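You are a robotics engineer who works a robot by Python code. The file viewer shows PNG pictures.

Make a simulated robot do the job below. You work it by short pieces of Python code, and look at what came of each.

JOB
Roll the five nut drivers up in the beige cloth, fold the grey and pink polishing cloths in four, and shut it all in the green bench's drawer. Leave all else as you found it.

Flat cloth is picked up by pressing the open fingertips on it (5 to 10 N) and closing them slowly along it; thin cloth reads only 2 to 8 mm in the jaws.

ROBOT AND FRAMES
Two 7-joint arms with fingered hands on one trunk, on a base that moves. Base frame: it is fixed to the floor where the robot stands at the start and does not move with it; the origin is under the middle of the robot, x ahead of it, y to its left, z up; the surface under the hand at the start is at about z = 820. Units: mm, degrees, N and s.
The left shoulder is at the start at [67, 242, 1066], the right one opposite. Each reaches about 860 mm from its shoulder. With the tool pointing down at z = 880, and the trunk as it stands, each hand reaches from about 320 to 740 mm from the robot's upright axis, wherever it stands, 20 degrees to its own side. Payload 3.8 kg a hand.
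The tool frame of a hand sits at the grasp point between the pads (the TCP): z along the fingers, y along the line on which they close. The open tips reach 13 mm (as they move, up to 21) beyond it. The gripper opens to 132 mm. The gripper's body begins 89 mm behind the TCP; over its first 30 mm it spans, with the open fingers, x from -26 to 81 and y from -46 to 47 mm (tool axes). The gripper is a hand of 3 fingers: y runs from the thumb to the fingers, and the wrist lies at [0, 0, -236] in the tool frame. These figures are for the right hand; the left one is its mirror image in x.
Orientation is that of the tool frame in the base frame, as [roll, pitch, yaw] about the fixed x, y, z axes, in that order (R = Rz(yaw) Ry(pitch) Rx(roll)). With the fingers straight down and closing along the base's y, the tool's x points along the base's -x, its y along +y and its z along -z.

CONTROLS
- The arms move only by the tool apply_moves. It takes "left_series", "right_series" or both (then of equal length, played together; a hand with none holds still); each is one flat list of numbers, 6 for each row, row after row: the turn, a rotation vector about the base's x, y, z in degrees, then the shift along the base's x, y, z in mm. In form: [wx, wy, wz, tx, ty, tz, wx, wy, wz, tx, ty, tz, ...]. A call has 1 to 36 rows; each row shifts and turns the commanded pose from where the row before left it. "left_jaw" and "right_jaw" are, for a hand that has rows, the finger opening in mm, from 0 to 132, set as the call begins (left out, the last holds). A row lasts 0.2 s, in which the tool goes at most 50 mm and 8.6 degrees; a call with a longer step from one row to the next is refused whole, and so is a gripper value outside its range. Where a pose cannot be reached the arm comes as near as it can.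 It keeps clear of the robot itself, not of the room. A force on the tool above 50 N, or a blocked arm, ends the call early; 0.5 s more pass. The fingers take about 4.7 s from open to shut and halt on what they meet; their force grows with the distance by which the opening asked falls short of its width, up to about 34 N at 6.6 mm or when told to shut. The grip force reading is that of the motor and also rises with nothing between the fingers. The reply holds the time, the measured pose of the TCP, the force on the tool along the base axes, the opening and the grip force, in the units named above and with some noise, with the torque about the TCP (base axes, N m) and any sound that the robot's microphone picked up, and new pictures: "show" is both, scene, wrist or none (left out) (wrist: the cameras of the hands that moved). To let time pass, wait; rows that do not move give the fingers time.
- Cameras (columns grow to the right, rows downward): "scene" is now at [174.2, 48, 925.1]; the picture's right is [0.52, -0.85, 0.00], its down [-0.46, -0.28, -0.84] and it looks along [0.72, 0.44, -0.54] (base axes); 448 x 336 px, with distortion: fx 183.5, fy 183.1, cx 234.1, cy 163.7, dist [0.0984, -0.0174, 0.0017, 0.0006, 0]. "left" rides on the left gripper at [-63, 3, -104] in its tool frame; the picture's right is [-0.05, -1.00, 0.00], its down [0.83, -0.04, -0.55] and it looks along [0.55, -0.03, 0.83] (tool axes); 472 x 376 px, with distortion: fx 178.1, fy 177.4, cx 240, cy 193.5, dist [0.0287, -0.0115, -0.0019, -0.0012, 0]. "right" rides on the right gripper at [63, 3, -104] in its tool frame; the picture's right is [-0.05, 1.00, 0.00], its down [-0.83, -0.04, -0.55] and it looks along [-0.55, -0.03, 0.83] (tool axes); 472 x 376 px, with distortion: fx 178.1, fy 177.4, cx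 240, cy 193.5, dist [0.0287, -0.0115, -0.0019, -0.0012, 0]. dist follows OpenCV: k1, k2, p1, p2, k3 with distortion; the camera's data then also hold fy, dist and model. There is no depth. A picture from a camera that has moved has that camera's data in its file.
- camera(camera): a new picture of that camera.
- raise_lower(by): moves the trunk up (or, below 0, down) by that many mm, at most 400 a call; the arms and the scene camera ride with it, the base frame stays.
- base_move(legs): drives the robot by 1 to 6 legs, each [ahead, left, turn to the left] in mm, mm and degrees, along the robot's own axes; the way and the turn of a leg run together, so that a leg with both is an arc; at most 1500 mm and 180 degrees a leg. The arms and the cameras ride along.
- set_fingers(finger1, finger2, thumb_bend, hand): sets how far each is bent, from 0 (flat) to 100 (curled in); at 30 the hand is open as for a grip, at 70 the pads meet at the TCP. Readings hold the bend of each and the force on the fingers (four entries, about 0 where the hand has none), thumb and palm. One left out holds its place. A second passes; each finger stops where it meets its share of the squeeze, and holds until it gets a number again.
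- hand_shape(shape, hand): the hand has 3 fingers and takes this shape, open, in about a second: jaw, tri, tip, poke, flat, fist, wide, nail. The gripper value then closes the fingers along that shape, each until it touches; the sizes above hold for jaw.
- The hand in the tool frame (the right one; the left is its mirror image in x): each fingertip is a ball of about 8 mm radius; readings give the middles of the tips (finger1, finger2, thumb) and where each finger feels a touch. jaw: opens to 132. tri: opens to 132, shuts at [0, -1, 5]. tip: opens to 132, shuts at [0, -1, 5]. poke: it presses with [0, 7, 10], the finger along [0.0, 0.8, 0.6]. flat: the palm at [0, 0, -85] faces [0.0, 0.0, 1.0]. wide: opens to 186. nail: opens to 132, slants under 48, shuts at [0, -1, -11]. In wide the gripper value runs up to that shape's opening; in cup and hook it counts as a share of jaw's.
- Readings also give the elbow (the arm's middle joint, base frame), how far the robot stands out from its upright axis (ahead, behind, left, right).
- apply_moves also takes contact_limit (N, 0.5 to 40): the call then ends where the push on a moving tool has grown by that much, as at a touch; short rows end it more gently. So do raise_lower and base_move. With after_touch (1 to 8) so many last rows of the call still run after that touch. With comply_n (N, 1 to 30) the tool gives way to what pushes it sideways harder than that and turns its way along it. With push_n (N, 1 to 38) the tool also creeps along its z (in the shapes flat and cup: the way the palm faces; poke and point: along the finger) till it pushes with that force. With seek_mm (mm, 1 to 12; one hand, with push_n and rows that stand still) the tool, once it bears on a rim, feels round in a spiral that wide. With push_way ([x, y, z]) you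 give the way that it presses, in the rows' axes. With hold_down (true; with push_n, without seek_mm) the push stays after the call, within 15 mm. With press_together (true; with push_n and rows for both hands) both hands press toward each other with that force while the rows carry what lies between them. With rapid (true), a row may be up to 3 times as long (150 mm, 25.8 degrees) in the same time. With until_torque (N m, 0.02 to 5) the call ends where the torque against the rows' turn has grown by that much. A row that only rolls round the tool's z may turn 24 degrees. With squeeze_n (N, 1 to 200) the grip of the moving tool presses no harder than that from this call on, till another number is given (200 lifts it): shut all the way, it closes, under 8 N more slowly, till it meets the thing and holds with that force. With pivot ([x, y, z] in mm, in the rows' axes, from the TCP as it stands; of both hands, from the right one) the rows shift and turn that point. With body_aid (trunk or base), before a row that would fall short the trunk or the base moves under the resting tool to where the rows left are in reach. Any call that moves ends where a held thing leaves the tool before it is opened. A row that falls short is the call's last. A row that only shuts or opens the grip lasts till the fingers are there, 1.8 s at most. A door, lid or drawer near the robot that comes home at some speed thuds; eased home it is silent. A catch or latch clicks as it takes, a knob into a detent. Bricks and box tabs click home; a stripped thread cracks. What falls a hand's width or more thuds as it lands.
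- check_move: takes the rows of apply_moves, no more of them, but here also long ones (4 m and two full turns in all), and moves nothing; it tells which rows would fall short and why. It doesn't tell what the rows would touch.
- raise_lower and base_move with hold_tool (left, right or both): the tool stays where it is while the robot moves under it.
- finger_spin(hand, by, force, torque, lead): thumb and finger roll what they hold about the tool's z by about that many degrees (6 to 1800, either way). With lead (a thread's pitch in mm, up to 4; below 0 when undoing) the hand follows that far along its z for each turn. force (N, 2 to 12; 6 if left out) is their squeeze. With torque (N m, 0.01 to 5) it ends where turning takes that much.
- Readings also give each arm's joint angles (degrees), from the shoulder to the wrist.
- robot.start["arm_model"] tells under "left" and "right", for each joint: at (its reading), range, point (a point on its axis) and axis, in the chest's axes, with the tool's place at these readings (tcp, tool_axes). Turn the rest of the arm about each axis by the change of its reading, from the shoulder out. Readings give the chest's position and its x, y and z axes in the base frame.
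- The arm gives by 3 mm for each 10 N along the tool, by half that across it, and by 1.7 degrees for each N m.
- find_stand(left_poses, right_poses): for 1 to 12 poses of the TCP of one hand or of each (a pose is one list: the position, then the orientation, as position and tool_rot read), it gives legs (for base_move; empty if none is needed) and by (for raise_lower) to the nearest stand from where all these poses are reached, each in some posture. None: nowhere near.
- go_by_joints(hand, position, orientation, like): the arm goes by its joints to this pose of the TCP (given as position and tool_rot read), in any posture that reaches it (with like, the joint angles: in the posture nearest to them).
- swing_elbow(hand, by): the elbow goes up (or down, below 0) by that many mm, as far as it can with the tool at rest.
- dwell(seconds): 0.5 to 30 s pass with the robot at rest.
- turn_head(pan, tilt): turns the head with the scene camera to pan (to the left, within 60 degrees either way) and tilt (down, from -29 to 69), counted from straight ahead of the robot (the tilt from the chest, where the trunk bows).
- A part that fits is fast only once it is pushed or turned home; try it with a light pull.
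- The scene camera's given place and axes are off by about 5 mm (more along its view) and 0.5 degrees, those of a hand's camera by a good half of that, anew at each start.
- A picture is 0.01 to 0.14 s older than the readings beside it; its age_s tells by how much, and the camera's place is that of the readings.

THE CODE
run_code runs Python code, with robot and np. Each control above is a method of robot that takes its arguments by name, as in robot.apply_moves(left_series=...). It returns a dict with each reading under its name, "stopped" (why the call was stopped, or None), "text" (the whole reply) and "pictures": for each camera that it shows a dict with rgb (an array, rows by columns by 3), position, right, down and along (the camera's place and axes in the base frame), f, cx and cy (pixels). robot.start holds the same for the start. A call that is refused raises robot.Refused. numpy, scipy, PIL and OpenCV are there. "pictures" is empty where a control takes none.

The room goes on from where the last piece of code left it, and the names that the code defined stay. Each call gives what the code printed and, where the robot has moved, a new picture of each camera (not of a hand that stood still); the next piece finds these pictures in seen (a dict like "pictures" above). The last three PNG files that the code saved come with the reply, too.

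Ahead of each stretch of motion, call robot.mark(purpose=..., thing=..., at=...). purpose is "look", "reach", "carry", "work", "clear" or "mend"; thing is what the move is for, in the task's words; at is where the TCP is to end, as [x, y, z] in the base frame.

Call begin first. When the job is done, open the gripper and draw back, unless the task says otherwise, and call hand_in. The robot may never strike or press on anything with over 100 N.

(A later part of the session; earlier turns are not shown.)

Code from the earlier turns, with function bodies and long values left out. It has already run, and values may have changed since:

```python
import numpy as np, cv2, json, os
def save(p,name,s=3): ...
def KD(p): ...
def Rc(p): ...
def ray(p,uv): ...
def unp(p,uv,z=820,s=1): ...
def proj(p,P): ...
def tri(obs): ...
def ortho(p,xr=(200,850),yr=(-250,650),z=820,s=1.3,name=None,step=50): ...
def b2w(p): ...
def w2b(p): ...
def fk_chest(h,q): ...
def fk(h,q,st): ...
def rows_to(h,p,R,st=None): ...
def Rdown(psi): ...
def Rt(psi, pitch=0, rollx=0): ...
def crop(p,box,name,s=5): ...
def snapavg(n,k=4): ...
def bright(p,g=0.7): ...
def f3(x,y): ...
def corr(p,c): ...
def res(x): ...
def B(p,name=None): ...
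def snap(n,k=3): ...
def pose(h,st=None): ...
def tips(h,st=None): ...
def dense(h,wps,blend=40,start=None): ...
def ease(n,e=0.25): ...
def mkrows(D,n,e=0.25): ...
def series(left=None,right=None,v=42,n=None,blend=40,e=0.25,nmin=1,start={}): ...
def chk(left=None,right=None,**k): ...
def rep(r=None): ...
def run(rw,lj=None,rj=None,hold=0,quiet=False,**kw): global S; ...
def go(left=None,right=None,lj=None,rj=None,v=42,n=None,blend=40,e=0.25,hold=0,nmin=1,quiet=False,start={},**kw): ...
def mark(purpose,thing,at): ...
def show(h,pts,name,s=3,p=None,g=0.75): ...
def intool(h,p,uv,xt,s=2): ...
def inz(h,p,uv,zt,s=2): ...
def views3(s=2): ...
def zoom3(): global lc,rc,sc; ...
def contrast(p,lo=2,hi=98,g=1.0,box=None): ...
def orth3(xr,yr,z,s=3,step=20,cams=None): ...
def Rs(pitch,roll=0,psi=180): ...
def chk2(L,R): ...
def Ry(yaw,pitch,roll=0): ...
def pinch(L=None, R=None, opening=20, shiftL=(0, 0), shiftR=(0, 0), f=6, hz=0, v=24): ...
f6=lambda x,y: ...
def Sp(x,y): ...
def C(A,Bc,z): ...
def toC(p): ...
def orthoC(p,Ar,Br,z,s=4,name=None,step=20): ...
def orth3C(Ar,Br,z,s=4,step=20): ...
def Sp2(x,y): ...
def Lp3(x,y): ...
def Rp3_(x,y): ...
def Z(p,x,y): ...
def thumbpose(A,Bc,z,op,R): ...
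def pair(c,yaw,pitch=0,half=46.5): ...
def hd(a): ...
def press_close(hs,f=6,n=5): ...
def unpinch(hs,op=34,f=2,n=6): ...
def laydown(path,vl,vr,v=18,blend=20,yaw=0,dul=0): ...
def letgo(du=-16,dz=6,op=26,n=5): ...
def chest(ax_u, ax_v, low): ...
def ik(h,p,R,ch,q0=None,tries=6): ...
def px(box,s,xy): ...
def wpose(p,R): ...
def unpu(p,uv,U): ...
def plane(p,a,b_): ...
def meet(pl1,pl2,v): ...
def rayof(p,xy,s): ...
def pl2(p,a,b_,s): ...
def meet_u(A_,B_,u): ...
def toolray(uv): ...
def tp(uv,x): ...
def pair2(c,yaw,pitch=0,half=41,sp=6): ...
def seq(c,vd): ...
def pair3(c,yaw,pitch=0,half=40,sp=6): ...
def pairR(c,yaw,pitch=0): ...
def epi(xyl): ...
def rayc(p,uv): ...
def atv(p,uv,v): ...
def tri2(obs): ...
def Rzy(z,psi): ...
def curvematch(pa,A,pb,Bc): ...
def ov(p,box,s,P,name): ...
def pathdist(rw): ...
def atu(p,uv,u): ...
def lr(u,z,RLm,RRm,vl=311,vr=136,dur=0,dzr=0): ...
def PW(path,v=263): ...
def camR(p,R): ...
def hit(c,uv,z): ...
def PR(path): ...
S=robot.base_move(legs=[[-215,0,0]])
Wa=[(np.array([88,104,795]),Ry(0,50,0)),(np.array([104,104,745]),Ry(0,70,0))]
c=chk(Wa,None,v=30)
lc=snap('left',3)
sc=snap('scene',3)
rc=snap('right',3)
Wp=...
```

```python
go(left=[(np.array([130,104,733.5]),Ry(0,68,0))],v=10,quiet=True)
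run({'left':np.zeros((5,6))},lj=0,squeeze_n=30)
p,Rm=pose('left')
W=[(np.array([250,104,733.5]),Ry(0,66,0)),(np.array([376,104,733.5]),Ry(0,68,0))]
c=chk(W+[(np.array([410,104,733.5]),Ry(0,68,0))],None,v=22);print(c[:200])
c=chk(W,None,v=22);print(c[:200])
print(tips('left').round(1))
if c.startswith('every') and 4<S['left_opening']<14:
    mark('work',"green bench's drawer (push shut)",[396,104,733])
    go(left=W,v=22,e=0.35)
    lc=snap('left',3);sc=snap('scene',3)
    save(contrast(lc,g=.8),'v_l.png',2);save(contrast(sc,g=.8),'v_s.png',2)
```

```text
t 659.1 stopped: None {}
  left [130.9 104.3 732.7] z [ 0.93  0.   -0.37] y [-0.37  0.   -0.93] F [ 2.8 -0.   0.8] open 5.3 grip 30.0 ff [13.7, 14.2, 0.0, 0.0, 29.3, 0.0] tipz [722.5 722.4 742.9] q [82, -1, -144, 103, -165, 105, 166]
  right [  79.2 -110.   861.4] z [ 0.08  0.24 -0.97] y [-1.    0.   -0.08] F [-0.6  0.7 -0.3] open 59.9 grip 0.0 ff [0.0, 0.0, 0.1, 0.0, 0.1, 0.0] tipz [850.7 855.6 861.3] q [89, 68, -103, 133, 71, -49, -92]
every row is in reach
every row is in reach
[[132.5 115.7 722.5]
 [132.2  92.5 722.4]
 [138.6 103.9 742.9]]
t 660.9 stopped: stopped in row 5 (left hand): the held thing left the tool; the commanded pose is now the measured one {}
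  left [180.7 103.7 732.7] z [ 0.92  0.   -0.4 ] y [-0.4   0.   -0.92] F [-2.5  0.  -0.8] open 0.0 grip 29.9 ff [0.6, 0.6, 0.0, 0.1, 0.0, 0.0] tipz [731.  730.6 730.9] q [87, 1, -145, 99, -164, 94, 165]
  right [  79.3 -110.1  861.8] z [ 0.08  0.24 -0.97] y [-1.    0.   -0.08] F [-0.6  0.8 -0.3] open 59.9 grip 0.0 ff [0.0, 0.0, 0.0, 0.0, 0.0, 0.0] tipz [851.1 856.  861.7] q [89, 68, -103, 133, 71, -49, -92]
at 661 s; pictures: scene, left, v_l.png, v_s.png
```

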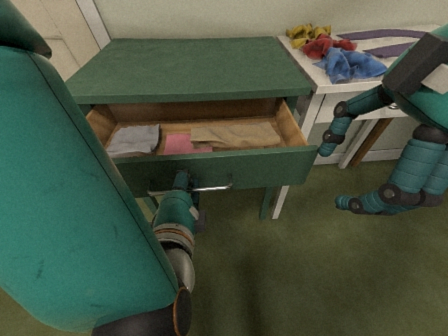

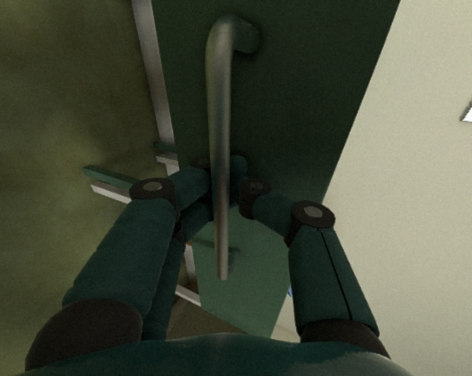

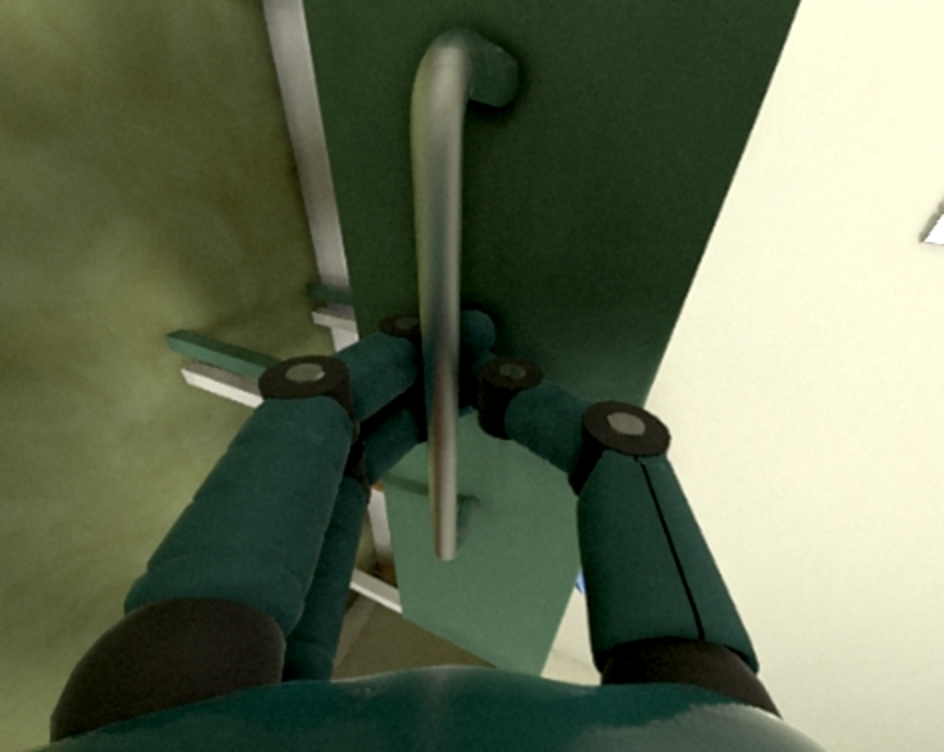

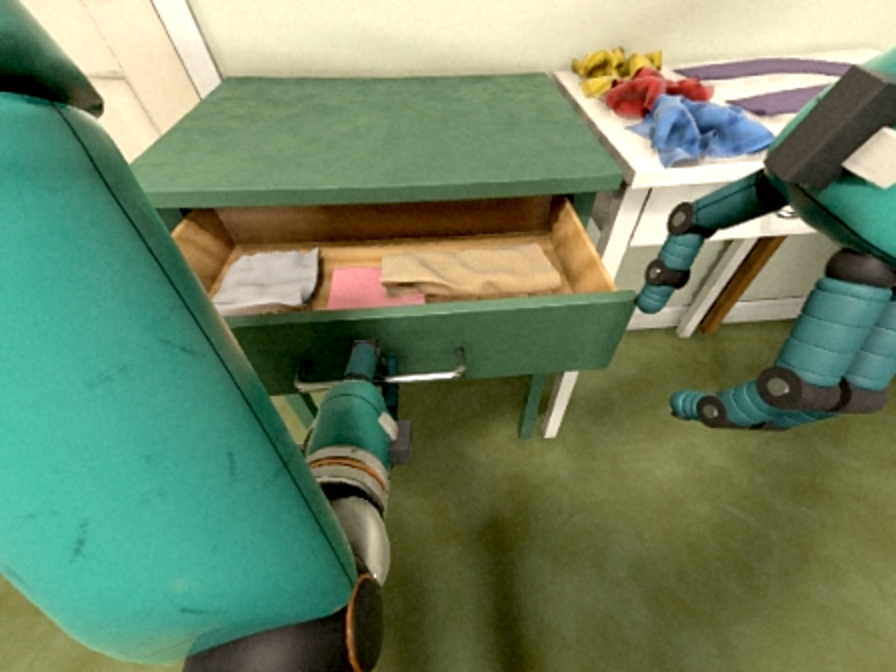

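```python
W=[(np.array([260,104,727]),Ry(0,66,0)),(np.array([396,104,726]),Ry(0,68,0))]
c=chk(W+[(np.array([428,104,726]),Ry(0,68,0))],None,v=22);print(c[:200])
c=chk(W,None,v=22,e=0.35);print(c[:200])
if c.startswith('every'):
    go(left=W,v=22,e=0.35)
    lc=snap('left',3);sc=snap('scene',3)
    save(contrast(lc,g=.8),'v_l.png',2);save(contrast(sc,g=.8),'v_s.png',2)
```

```text
every row is in reach
every row is in reach
t 664.0 stopped: None {}
  left [391.3 103.8 727.5] z [ 0.92  0.01 -0.38] y [-0.38 -0.   -0.92] F [-13.4   2.8  -0.1] open 0.0 grip 30.2 ff [0.1, 0.0, 0.0, 0.1, 0.0, 0.0] tipz [727.  727.7 726.6] q [84, 4, -145, 57, -164, 56, 155]
  right [  78.3 -109.7  861.6] z [ 0.08  0.24 -0.97] y [-1.    0.   -0.08] F [-0.3  0.7 -0.4] open 59.9 grip 0.0 ff [0.0, 0.0, 0.0, 0.0, 0.1, 0.1] tipz [850.9 855.8 861.5] q [89, 68, -103, 133, 71, -49, -92]
at 664 s; pictures: scene, left, v_l.png, v_s.png
```

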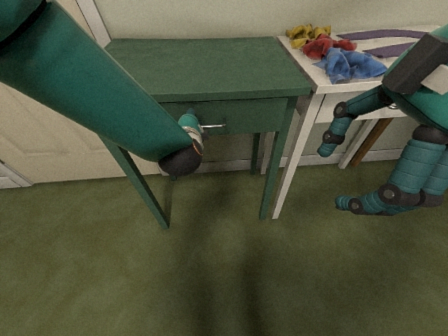

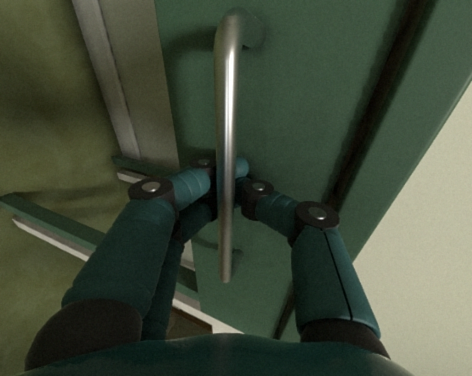

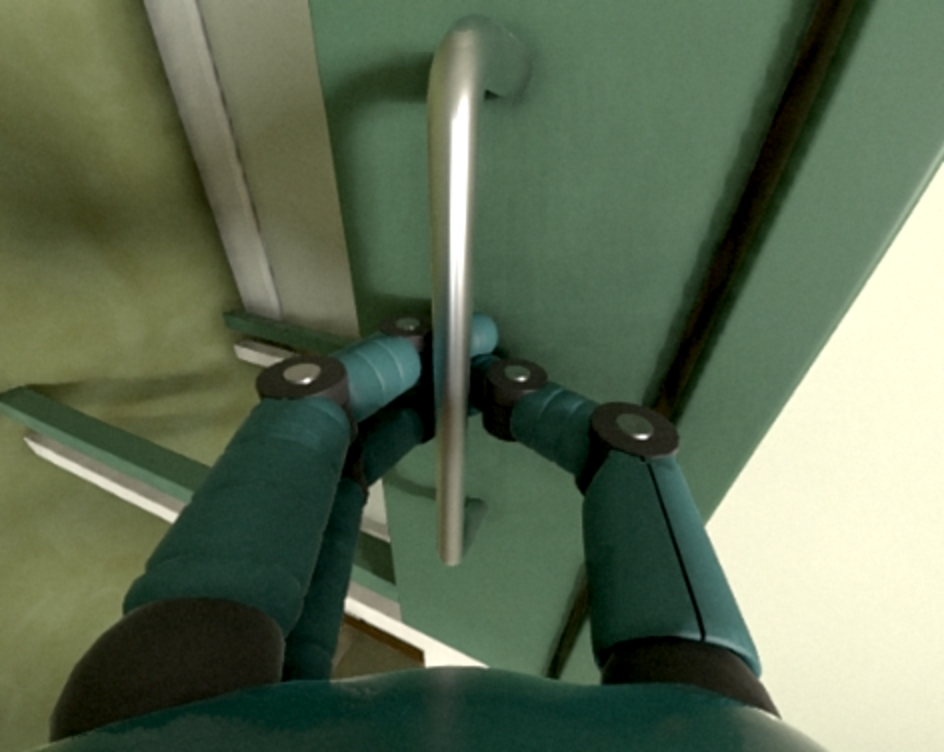

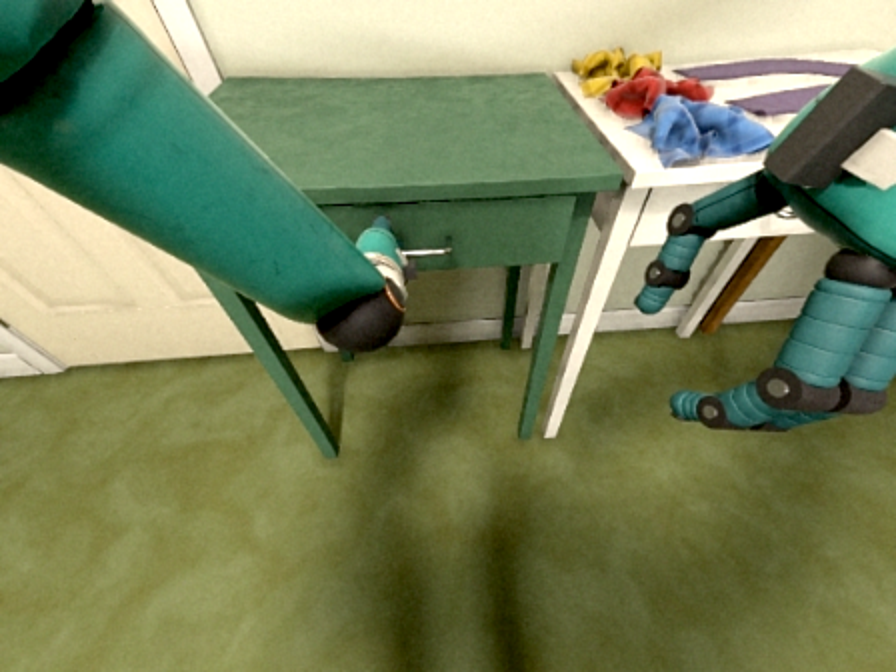

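```python
rows=np.array([np.r_[0,0,0,b2w(np.array([3.,0,0]))] for k in range(12)])
run({'left':rows},contact_limit=12)
print(S['text'][:700])
lc=snap('left',3);sc=snap('scene',3)
save(contrast(lc,g=.8),'v_l.png',2);crop(contrast(sc,box=(60,70,330,170),g=.7),(60,70,330,170),'c_s.png',s=4)
```

```text
t 667.1 stopped: stopped in row 12 (left hand): the force on the tool changed by as much as was asked; the commanded pose now lies on the row's line, as far along as the tool got {}
  left [419.7 103.2 725. ] z [ 0.93  0.   -0.38] y [-0.38 -0.   -0.93] F [-5.5  0.4 -2.2] open 6.8 grip 12.7 ff [0.0, 0.0, 0.0, 0.0, 2.3, 0.0] tipz [722.7 722.8 728.4] q [80, 2, -145, 46, -165, 48, 152]
  right [  78.7 -110.   861.4] z [ 0.08  0.24 -0.97] y [-1.    0.   -0.08] F [-0.8  0.8 -0.4] open 59.9 grip 0.1 ff [0.0, 0.0, 0.0, 0.0, 0.0, 0.0] tipz [850.7 855.6 861.3] q [89, 68, -103, 133, 71, -49, -92]
time: 667.1
left_position: [372.0, 220.1, 725.0]
left_tool_rot: [-112.2, -0.1, -73.1]
left_force: [-5.4, -1.2, -2.2]
left_wrist_torque: [0.0, 0.05, 0.06]
left_opening: 6.8
left_gripper_force: 12.7
left_shape: jaw
left_bend: [73.0, 73.0, 68.0]
left_finger forces: [0.0, 0.0, 0.0, 0.0, 2.3, 0.0]
left_fingertips: [[-11.3, 1.7, 2.0], [12.2, 1.5, 2.2], [-0.3, -2.7, -2.3]]
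left_touch: [-, -, [0.5, -52.5, -47.8]]
left_joint angles: [80.2, 2.5, -145.1, 45.6, -164.8, 48.2, 152.3]
left_elbow: [3.1, 214.1, 1060.1]
right_position: [107.1, -82.6, 861.4]
right_tool_rot: [-175.0, 13.9, -72.2]
right_force: [-1.0, 0.5, -0.4]
right_wrist_torque: [-0.07, -0.16, -0.04]
right_opening: 59.9
right_gripper_force: 0.
at 668 s; pictures: scene, left, v_l.png, c_s.png
```

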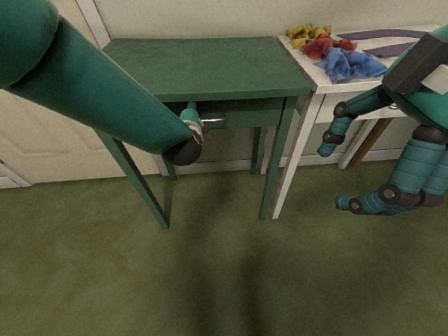

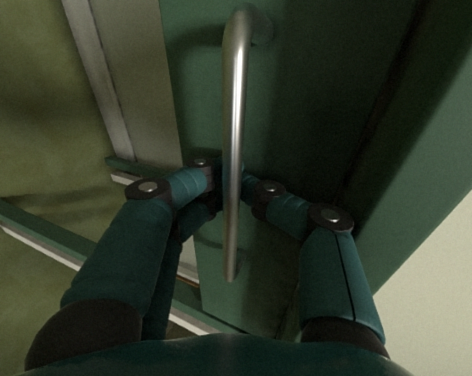

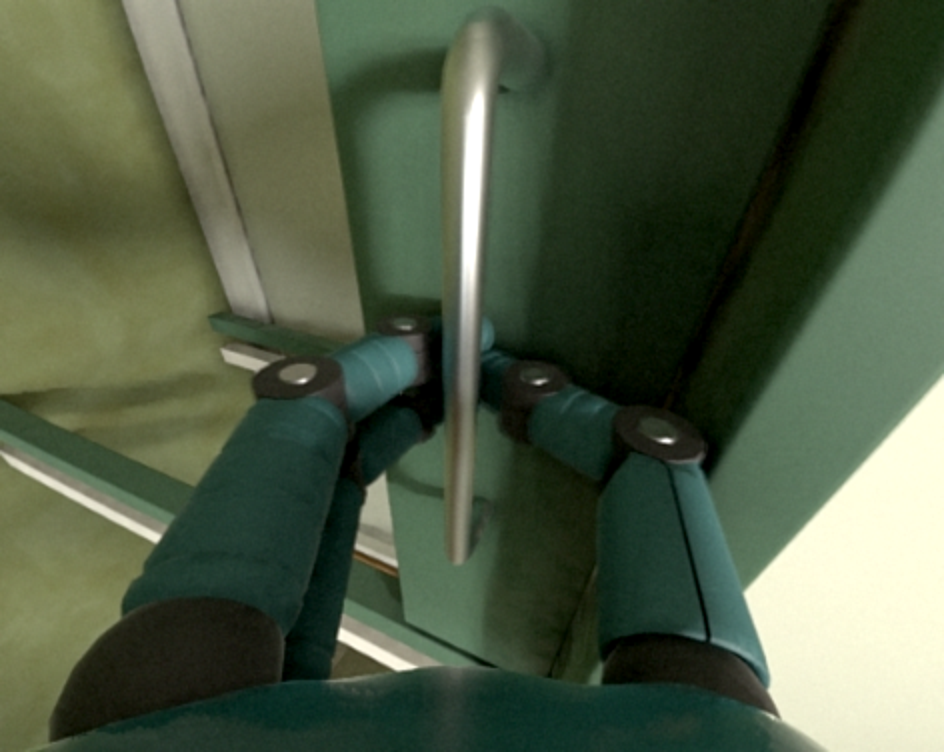

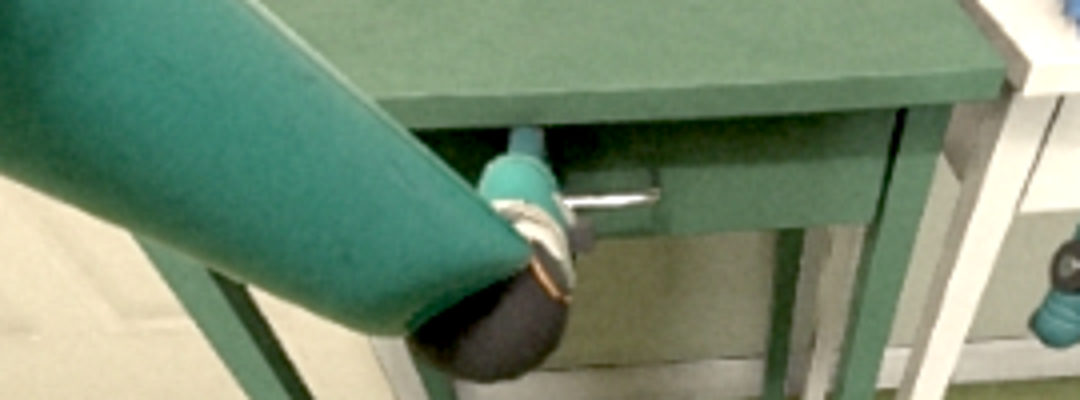

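```python
mark('clear',"green bench's drawer handle",[290,104,770])
p,Rm=pose('left')
q=p+5.5*Rm[:,1]-4*Rm[:,2]
go(left=[(q,Rm)],lj=27,n=2,hold=5)
print(S['left_touch'] if 'left_touch' in S else '')
W=[(q-45*Rm[:,2],Rm),(np.array([280,115,770]),Ry(0,58,0))]
c=chk(W,None,v=20);print(c[:200]);assert c.startswith('every')
go(left=W,v=20,blend=15)
lc=snap('left',4);sc=snap('scene',4);rc=snap('right',4)
save(contrast(lc,g=.7),'v_l.png',2);crop(contrast(sc,box=(40,25,340,170),g=.7),(40,25,340,170),'c_s.png',s=4);save(contrast(rc,g=.7),'v_r.png',2)
```

```text
t 669.5 stopped: None {}
  left [409.3 102.5 720.6] z [ 0.93 -0.   -0.38] y [-0.38 -0.01 -0.93] F [-16.8   0.6 -10.1] open 27.4 grip 0.0 ff [0.0, 0.0, 0.1, 0.0, 19.5, 0.0] tipz [698.1 699.4 739.7] q [81, 2, -146, 48, -165, 50, 154]
  right [  78.7 -109.8  862. ] z [ 0.08  0.24 -0.97] y [-1.    0.   -0.09] F [-0.5  0.9 -0.3] open 59.9 grip 0.0 ff [0.0, 0.1, 0.0, 0.0, 0.0, 0.0] tipz [851.3 856.2 861.9] q [89, 68, -103, 133, 71, -49, -92]
[None, None, [-3.3, -24.5, 13.8]]
every row is in reach
t 672.0 stopped: None {}
  left [288.3 117.2 775.1] z [ 0.86 -0.   -0.52] y [-0.52  0.   -0.86] F [0.1 0.2 0.5] open 27.8 grip 0.0 ff [0.0, 0.1, 0.0, 0.1, 0.0, 0.0] tipz [753.4 754.5 792.4] q [97, 15, -139, 96, -164, 70, 155]
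  right [  79.  -109.9  861.4] z [ 0.08  0.24 -0.97] y [-1.    0.   -0.08] F [-0.6  0.7 -0.3] open 59.9 grip 0.1 ff [0.0, 0.0, 0.0, 0.1, 0.0, 0.1] tipz [850.8 855.7 861.2] q [90, 68, -103, 133, 71, -49, -92]
at 672 s; pictures: scene, left, v_l.png, c_s.png, v_r.png
```

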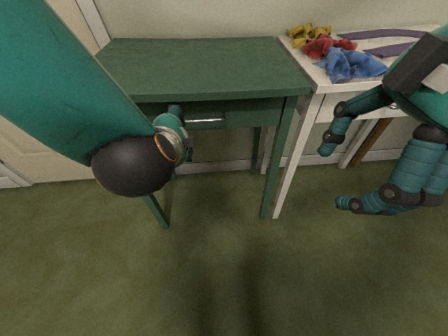

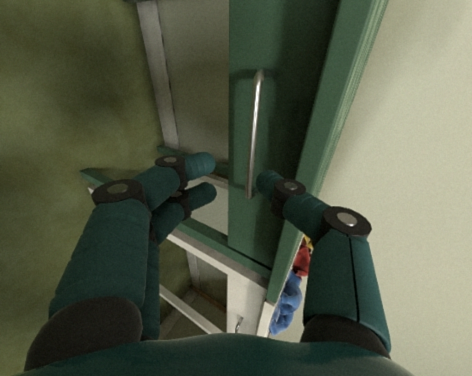

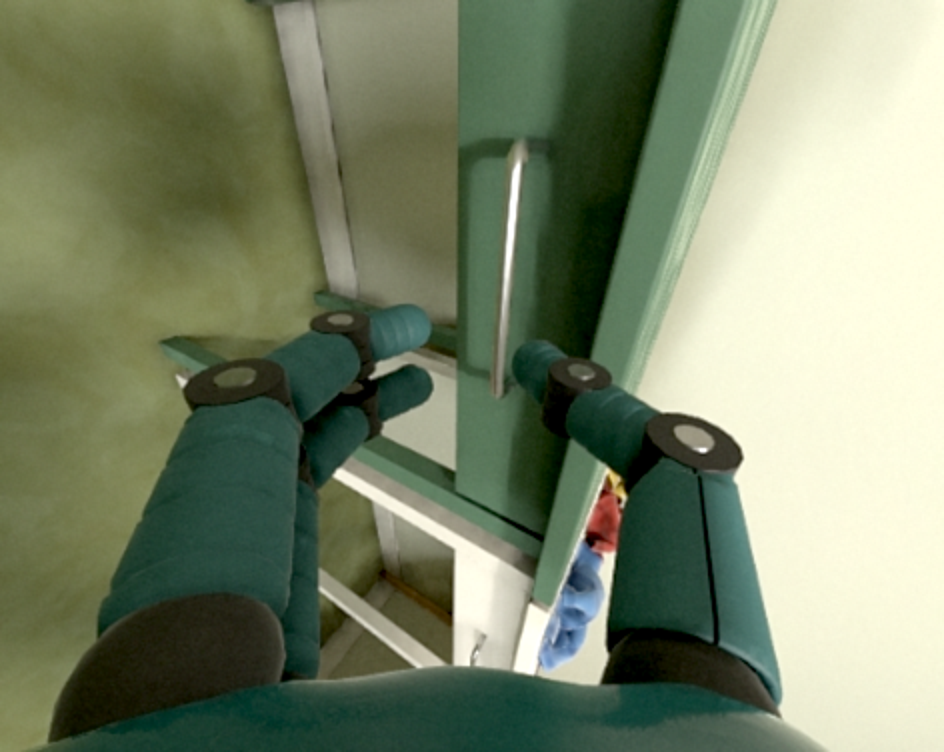

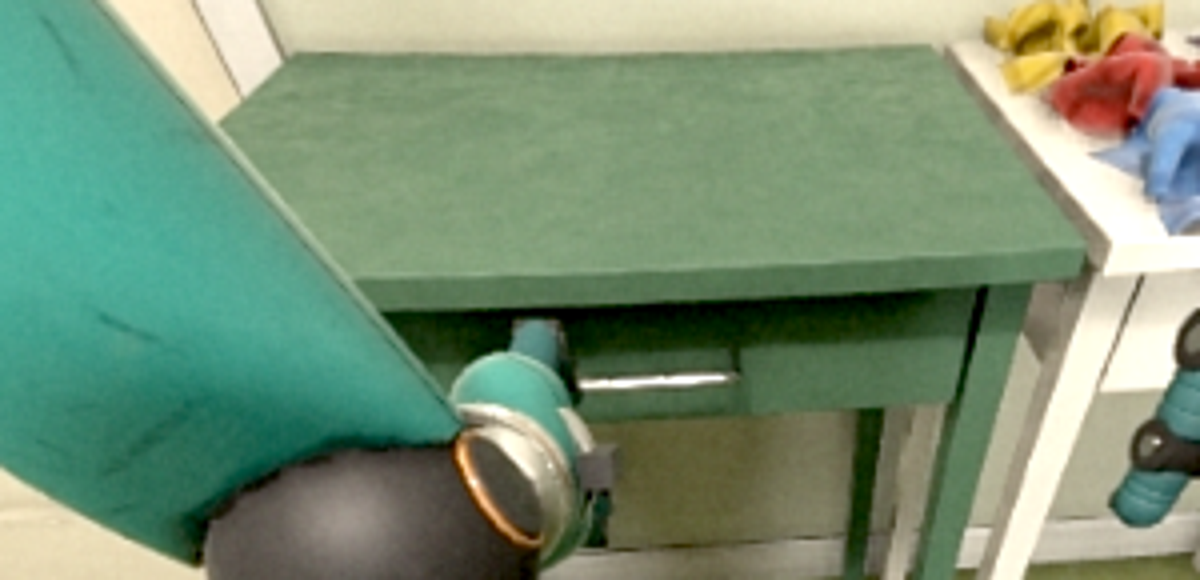

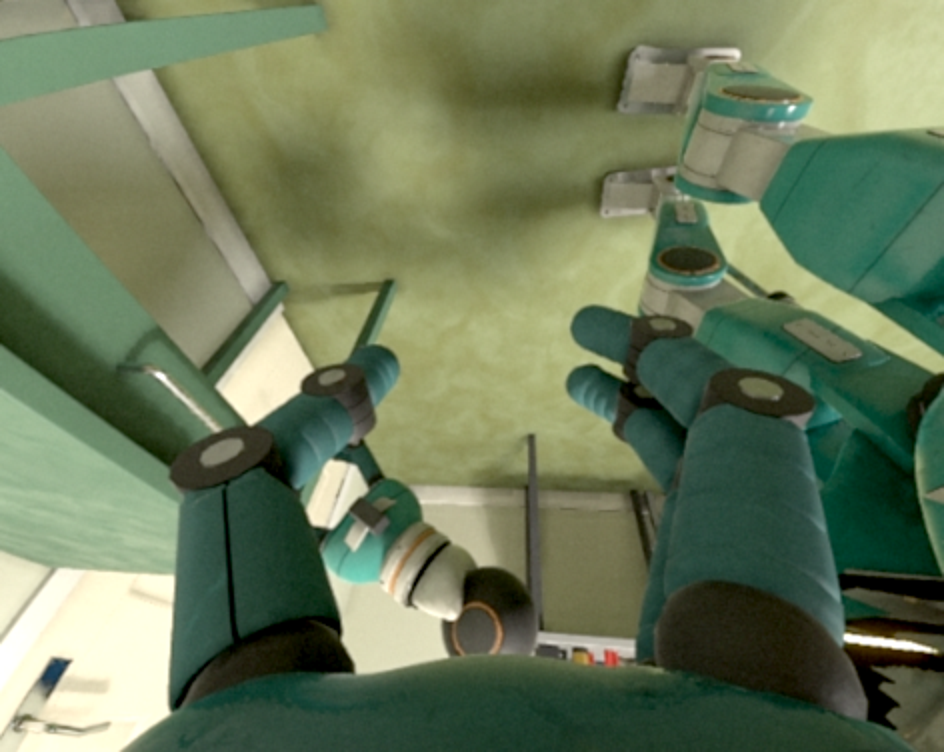

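```python
print('right corner now',tri2([(sc,px((40,25),4,(735,378))),(lc,np.array([249,197.])),(rc,np.array([76.5,184.5]))]))
print('panel lower right corner',tri2([(sc,px((40,25),4,(947,403))),(lc,np.array([227.5,245.]))]))
print(S['left_opening'],S['right_opening'],pose('left')[0].round(),pose('right')[0].round())
```

```text
right corner now (array([403.4,  24.2, 730.8]), [4.0, 2.3, 2.8])
panel lower right corner (array([ 436.1, -154.3,  671.2]), [0.7, 0.7])
27.8 59.9 [288. 117. 775.] [  79. -110.  861.]
at 672 s; pictures: none, as the robot has not moved
```

Request:
hand_in()

```text
Handed in.
```

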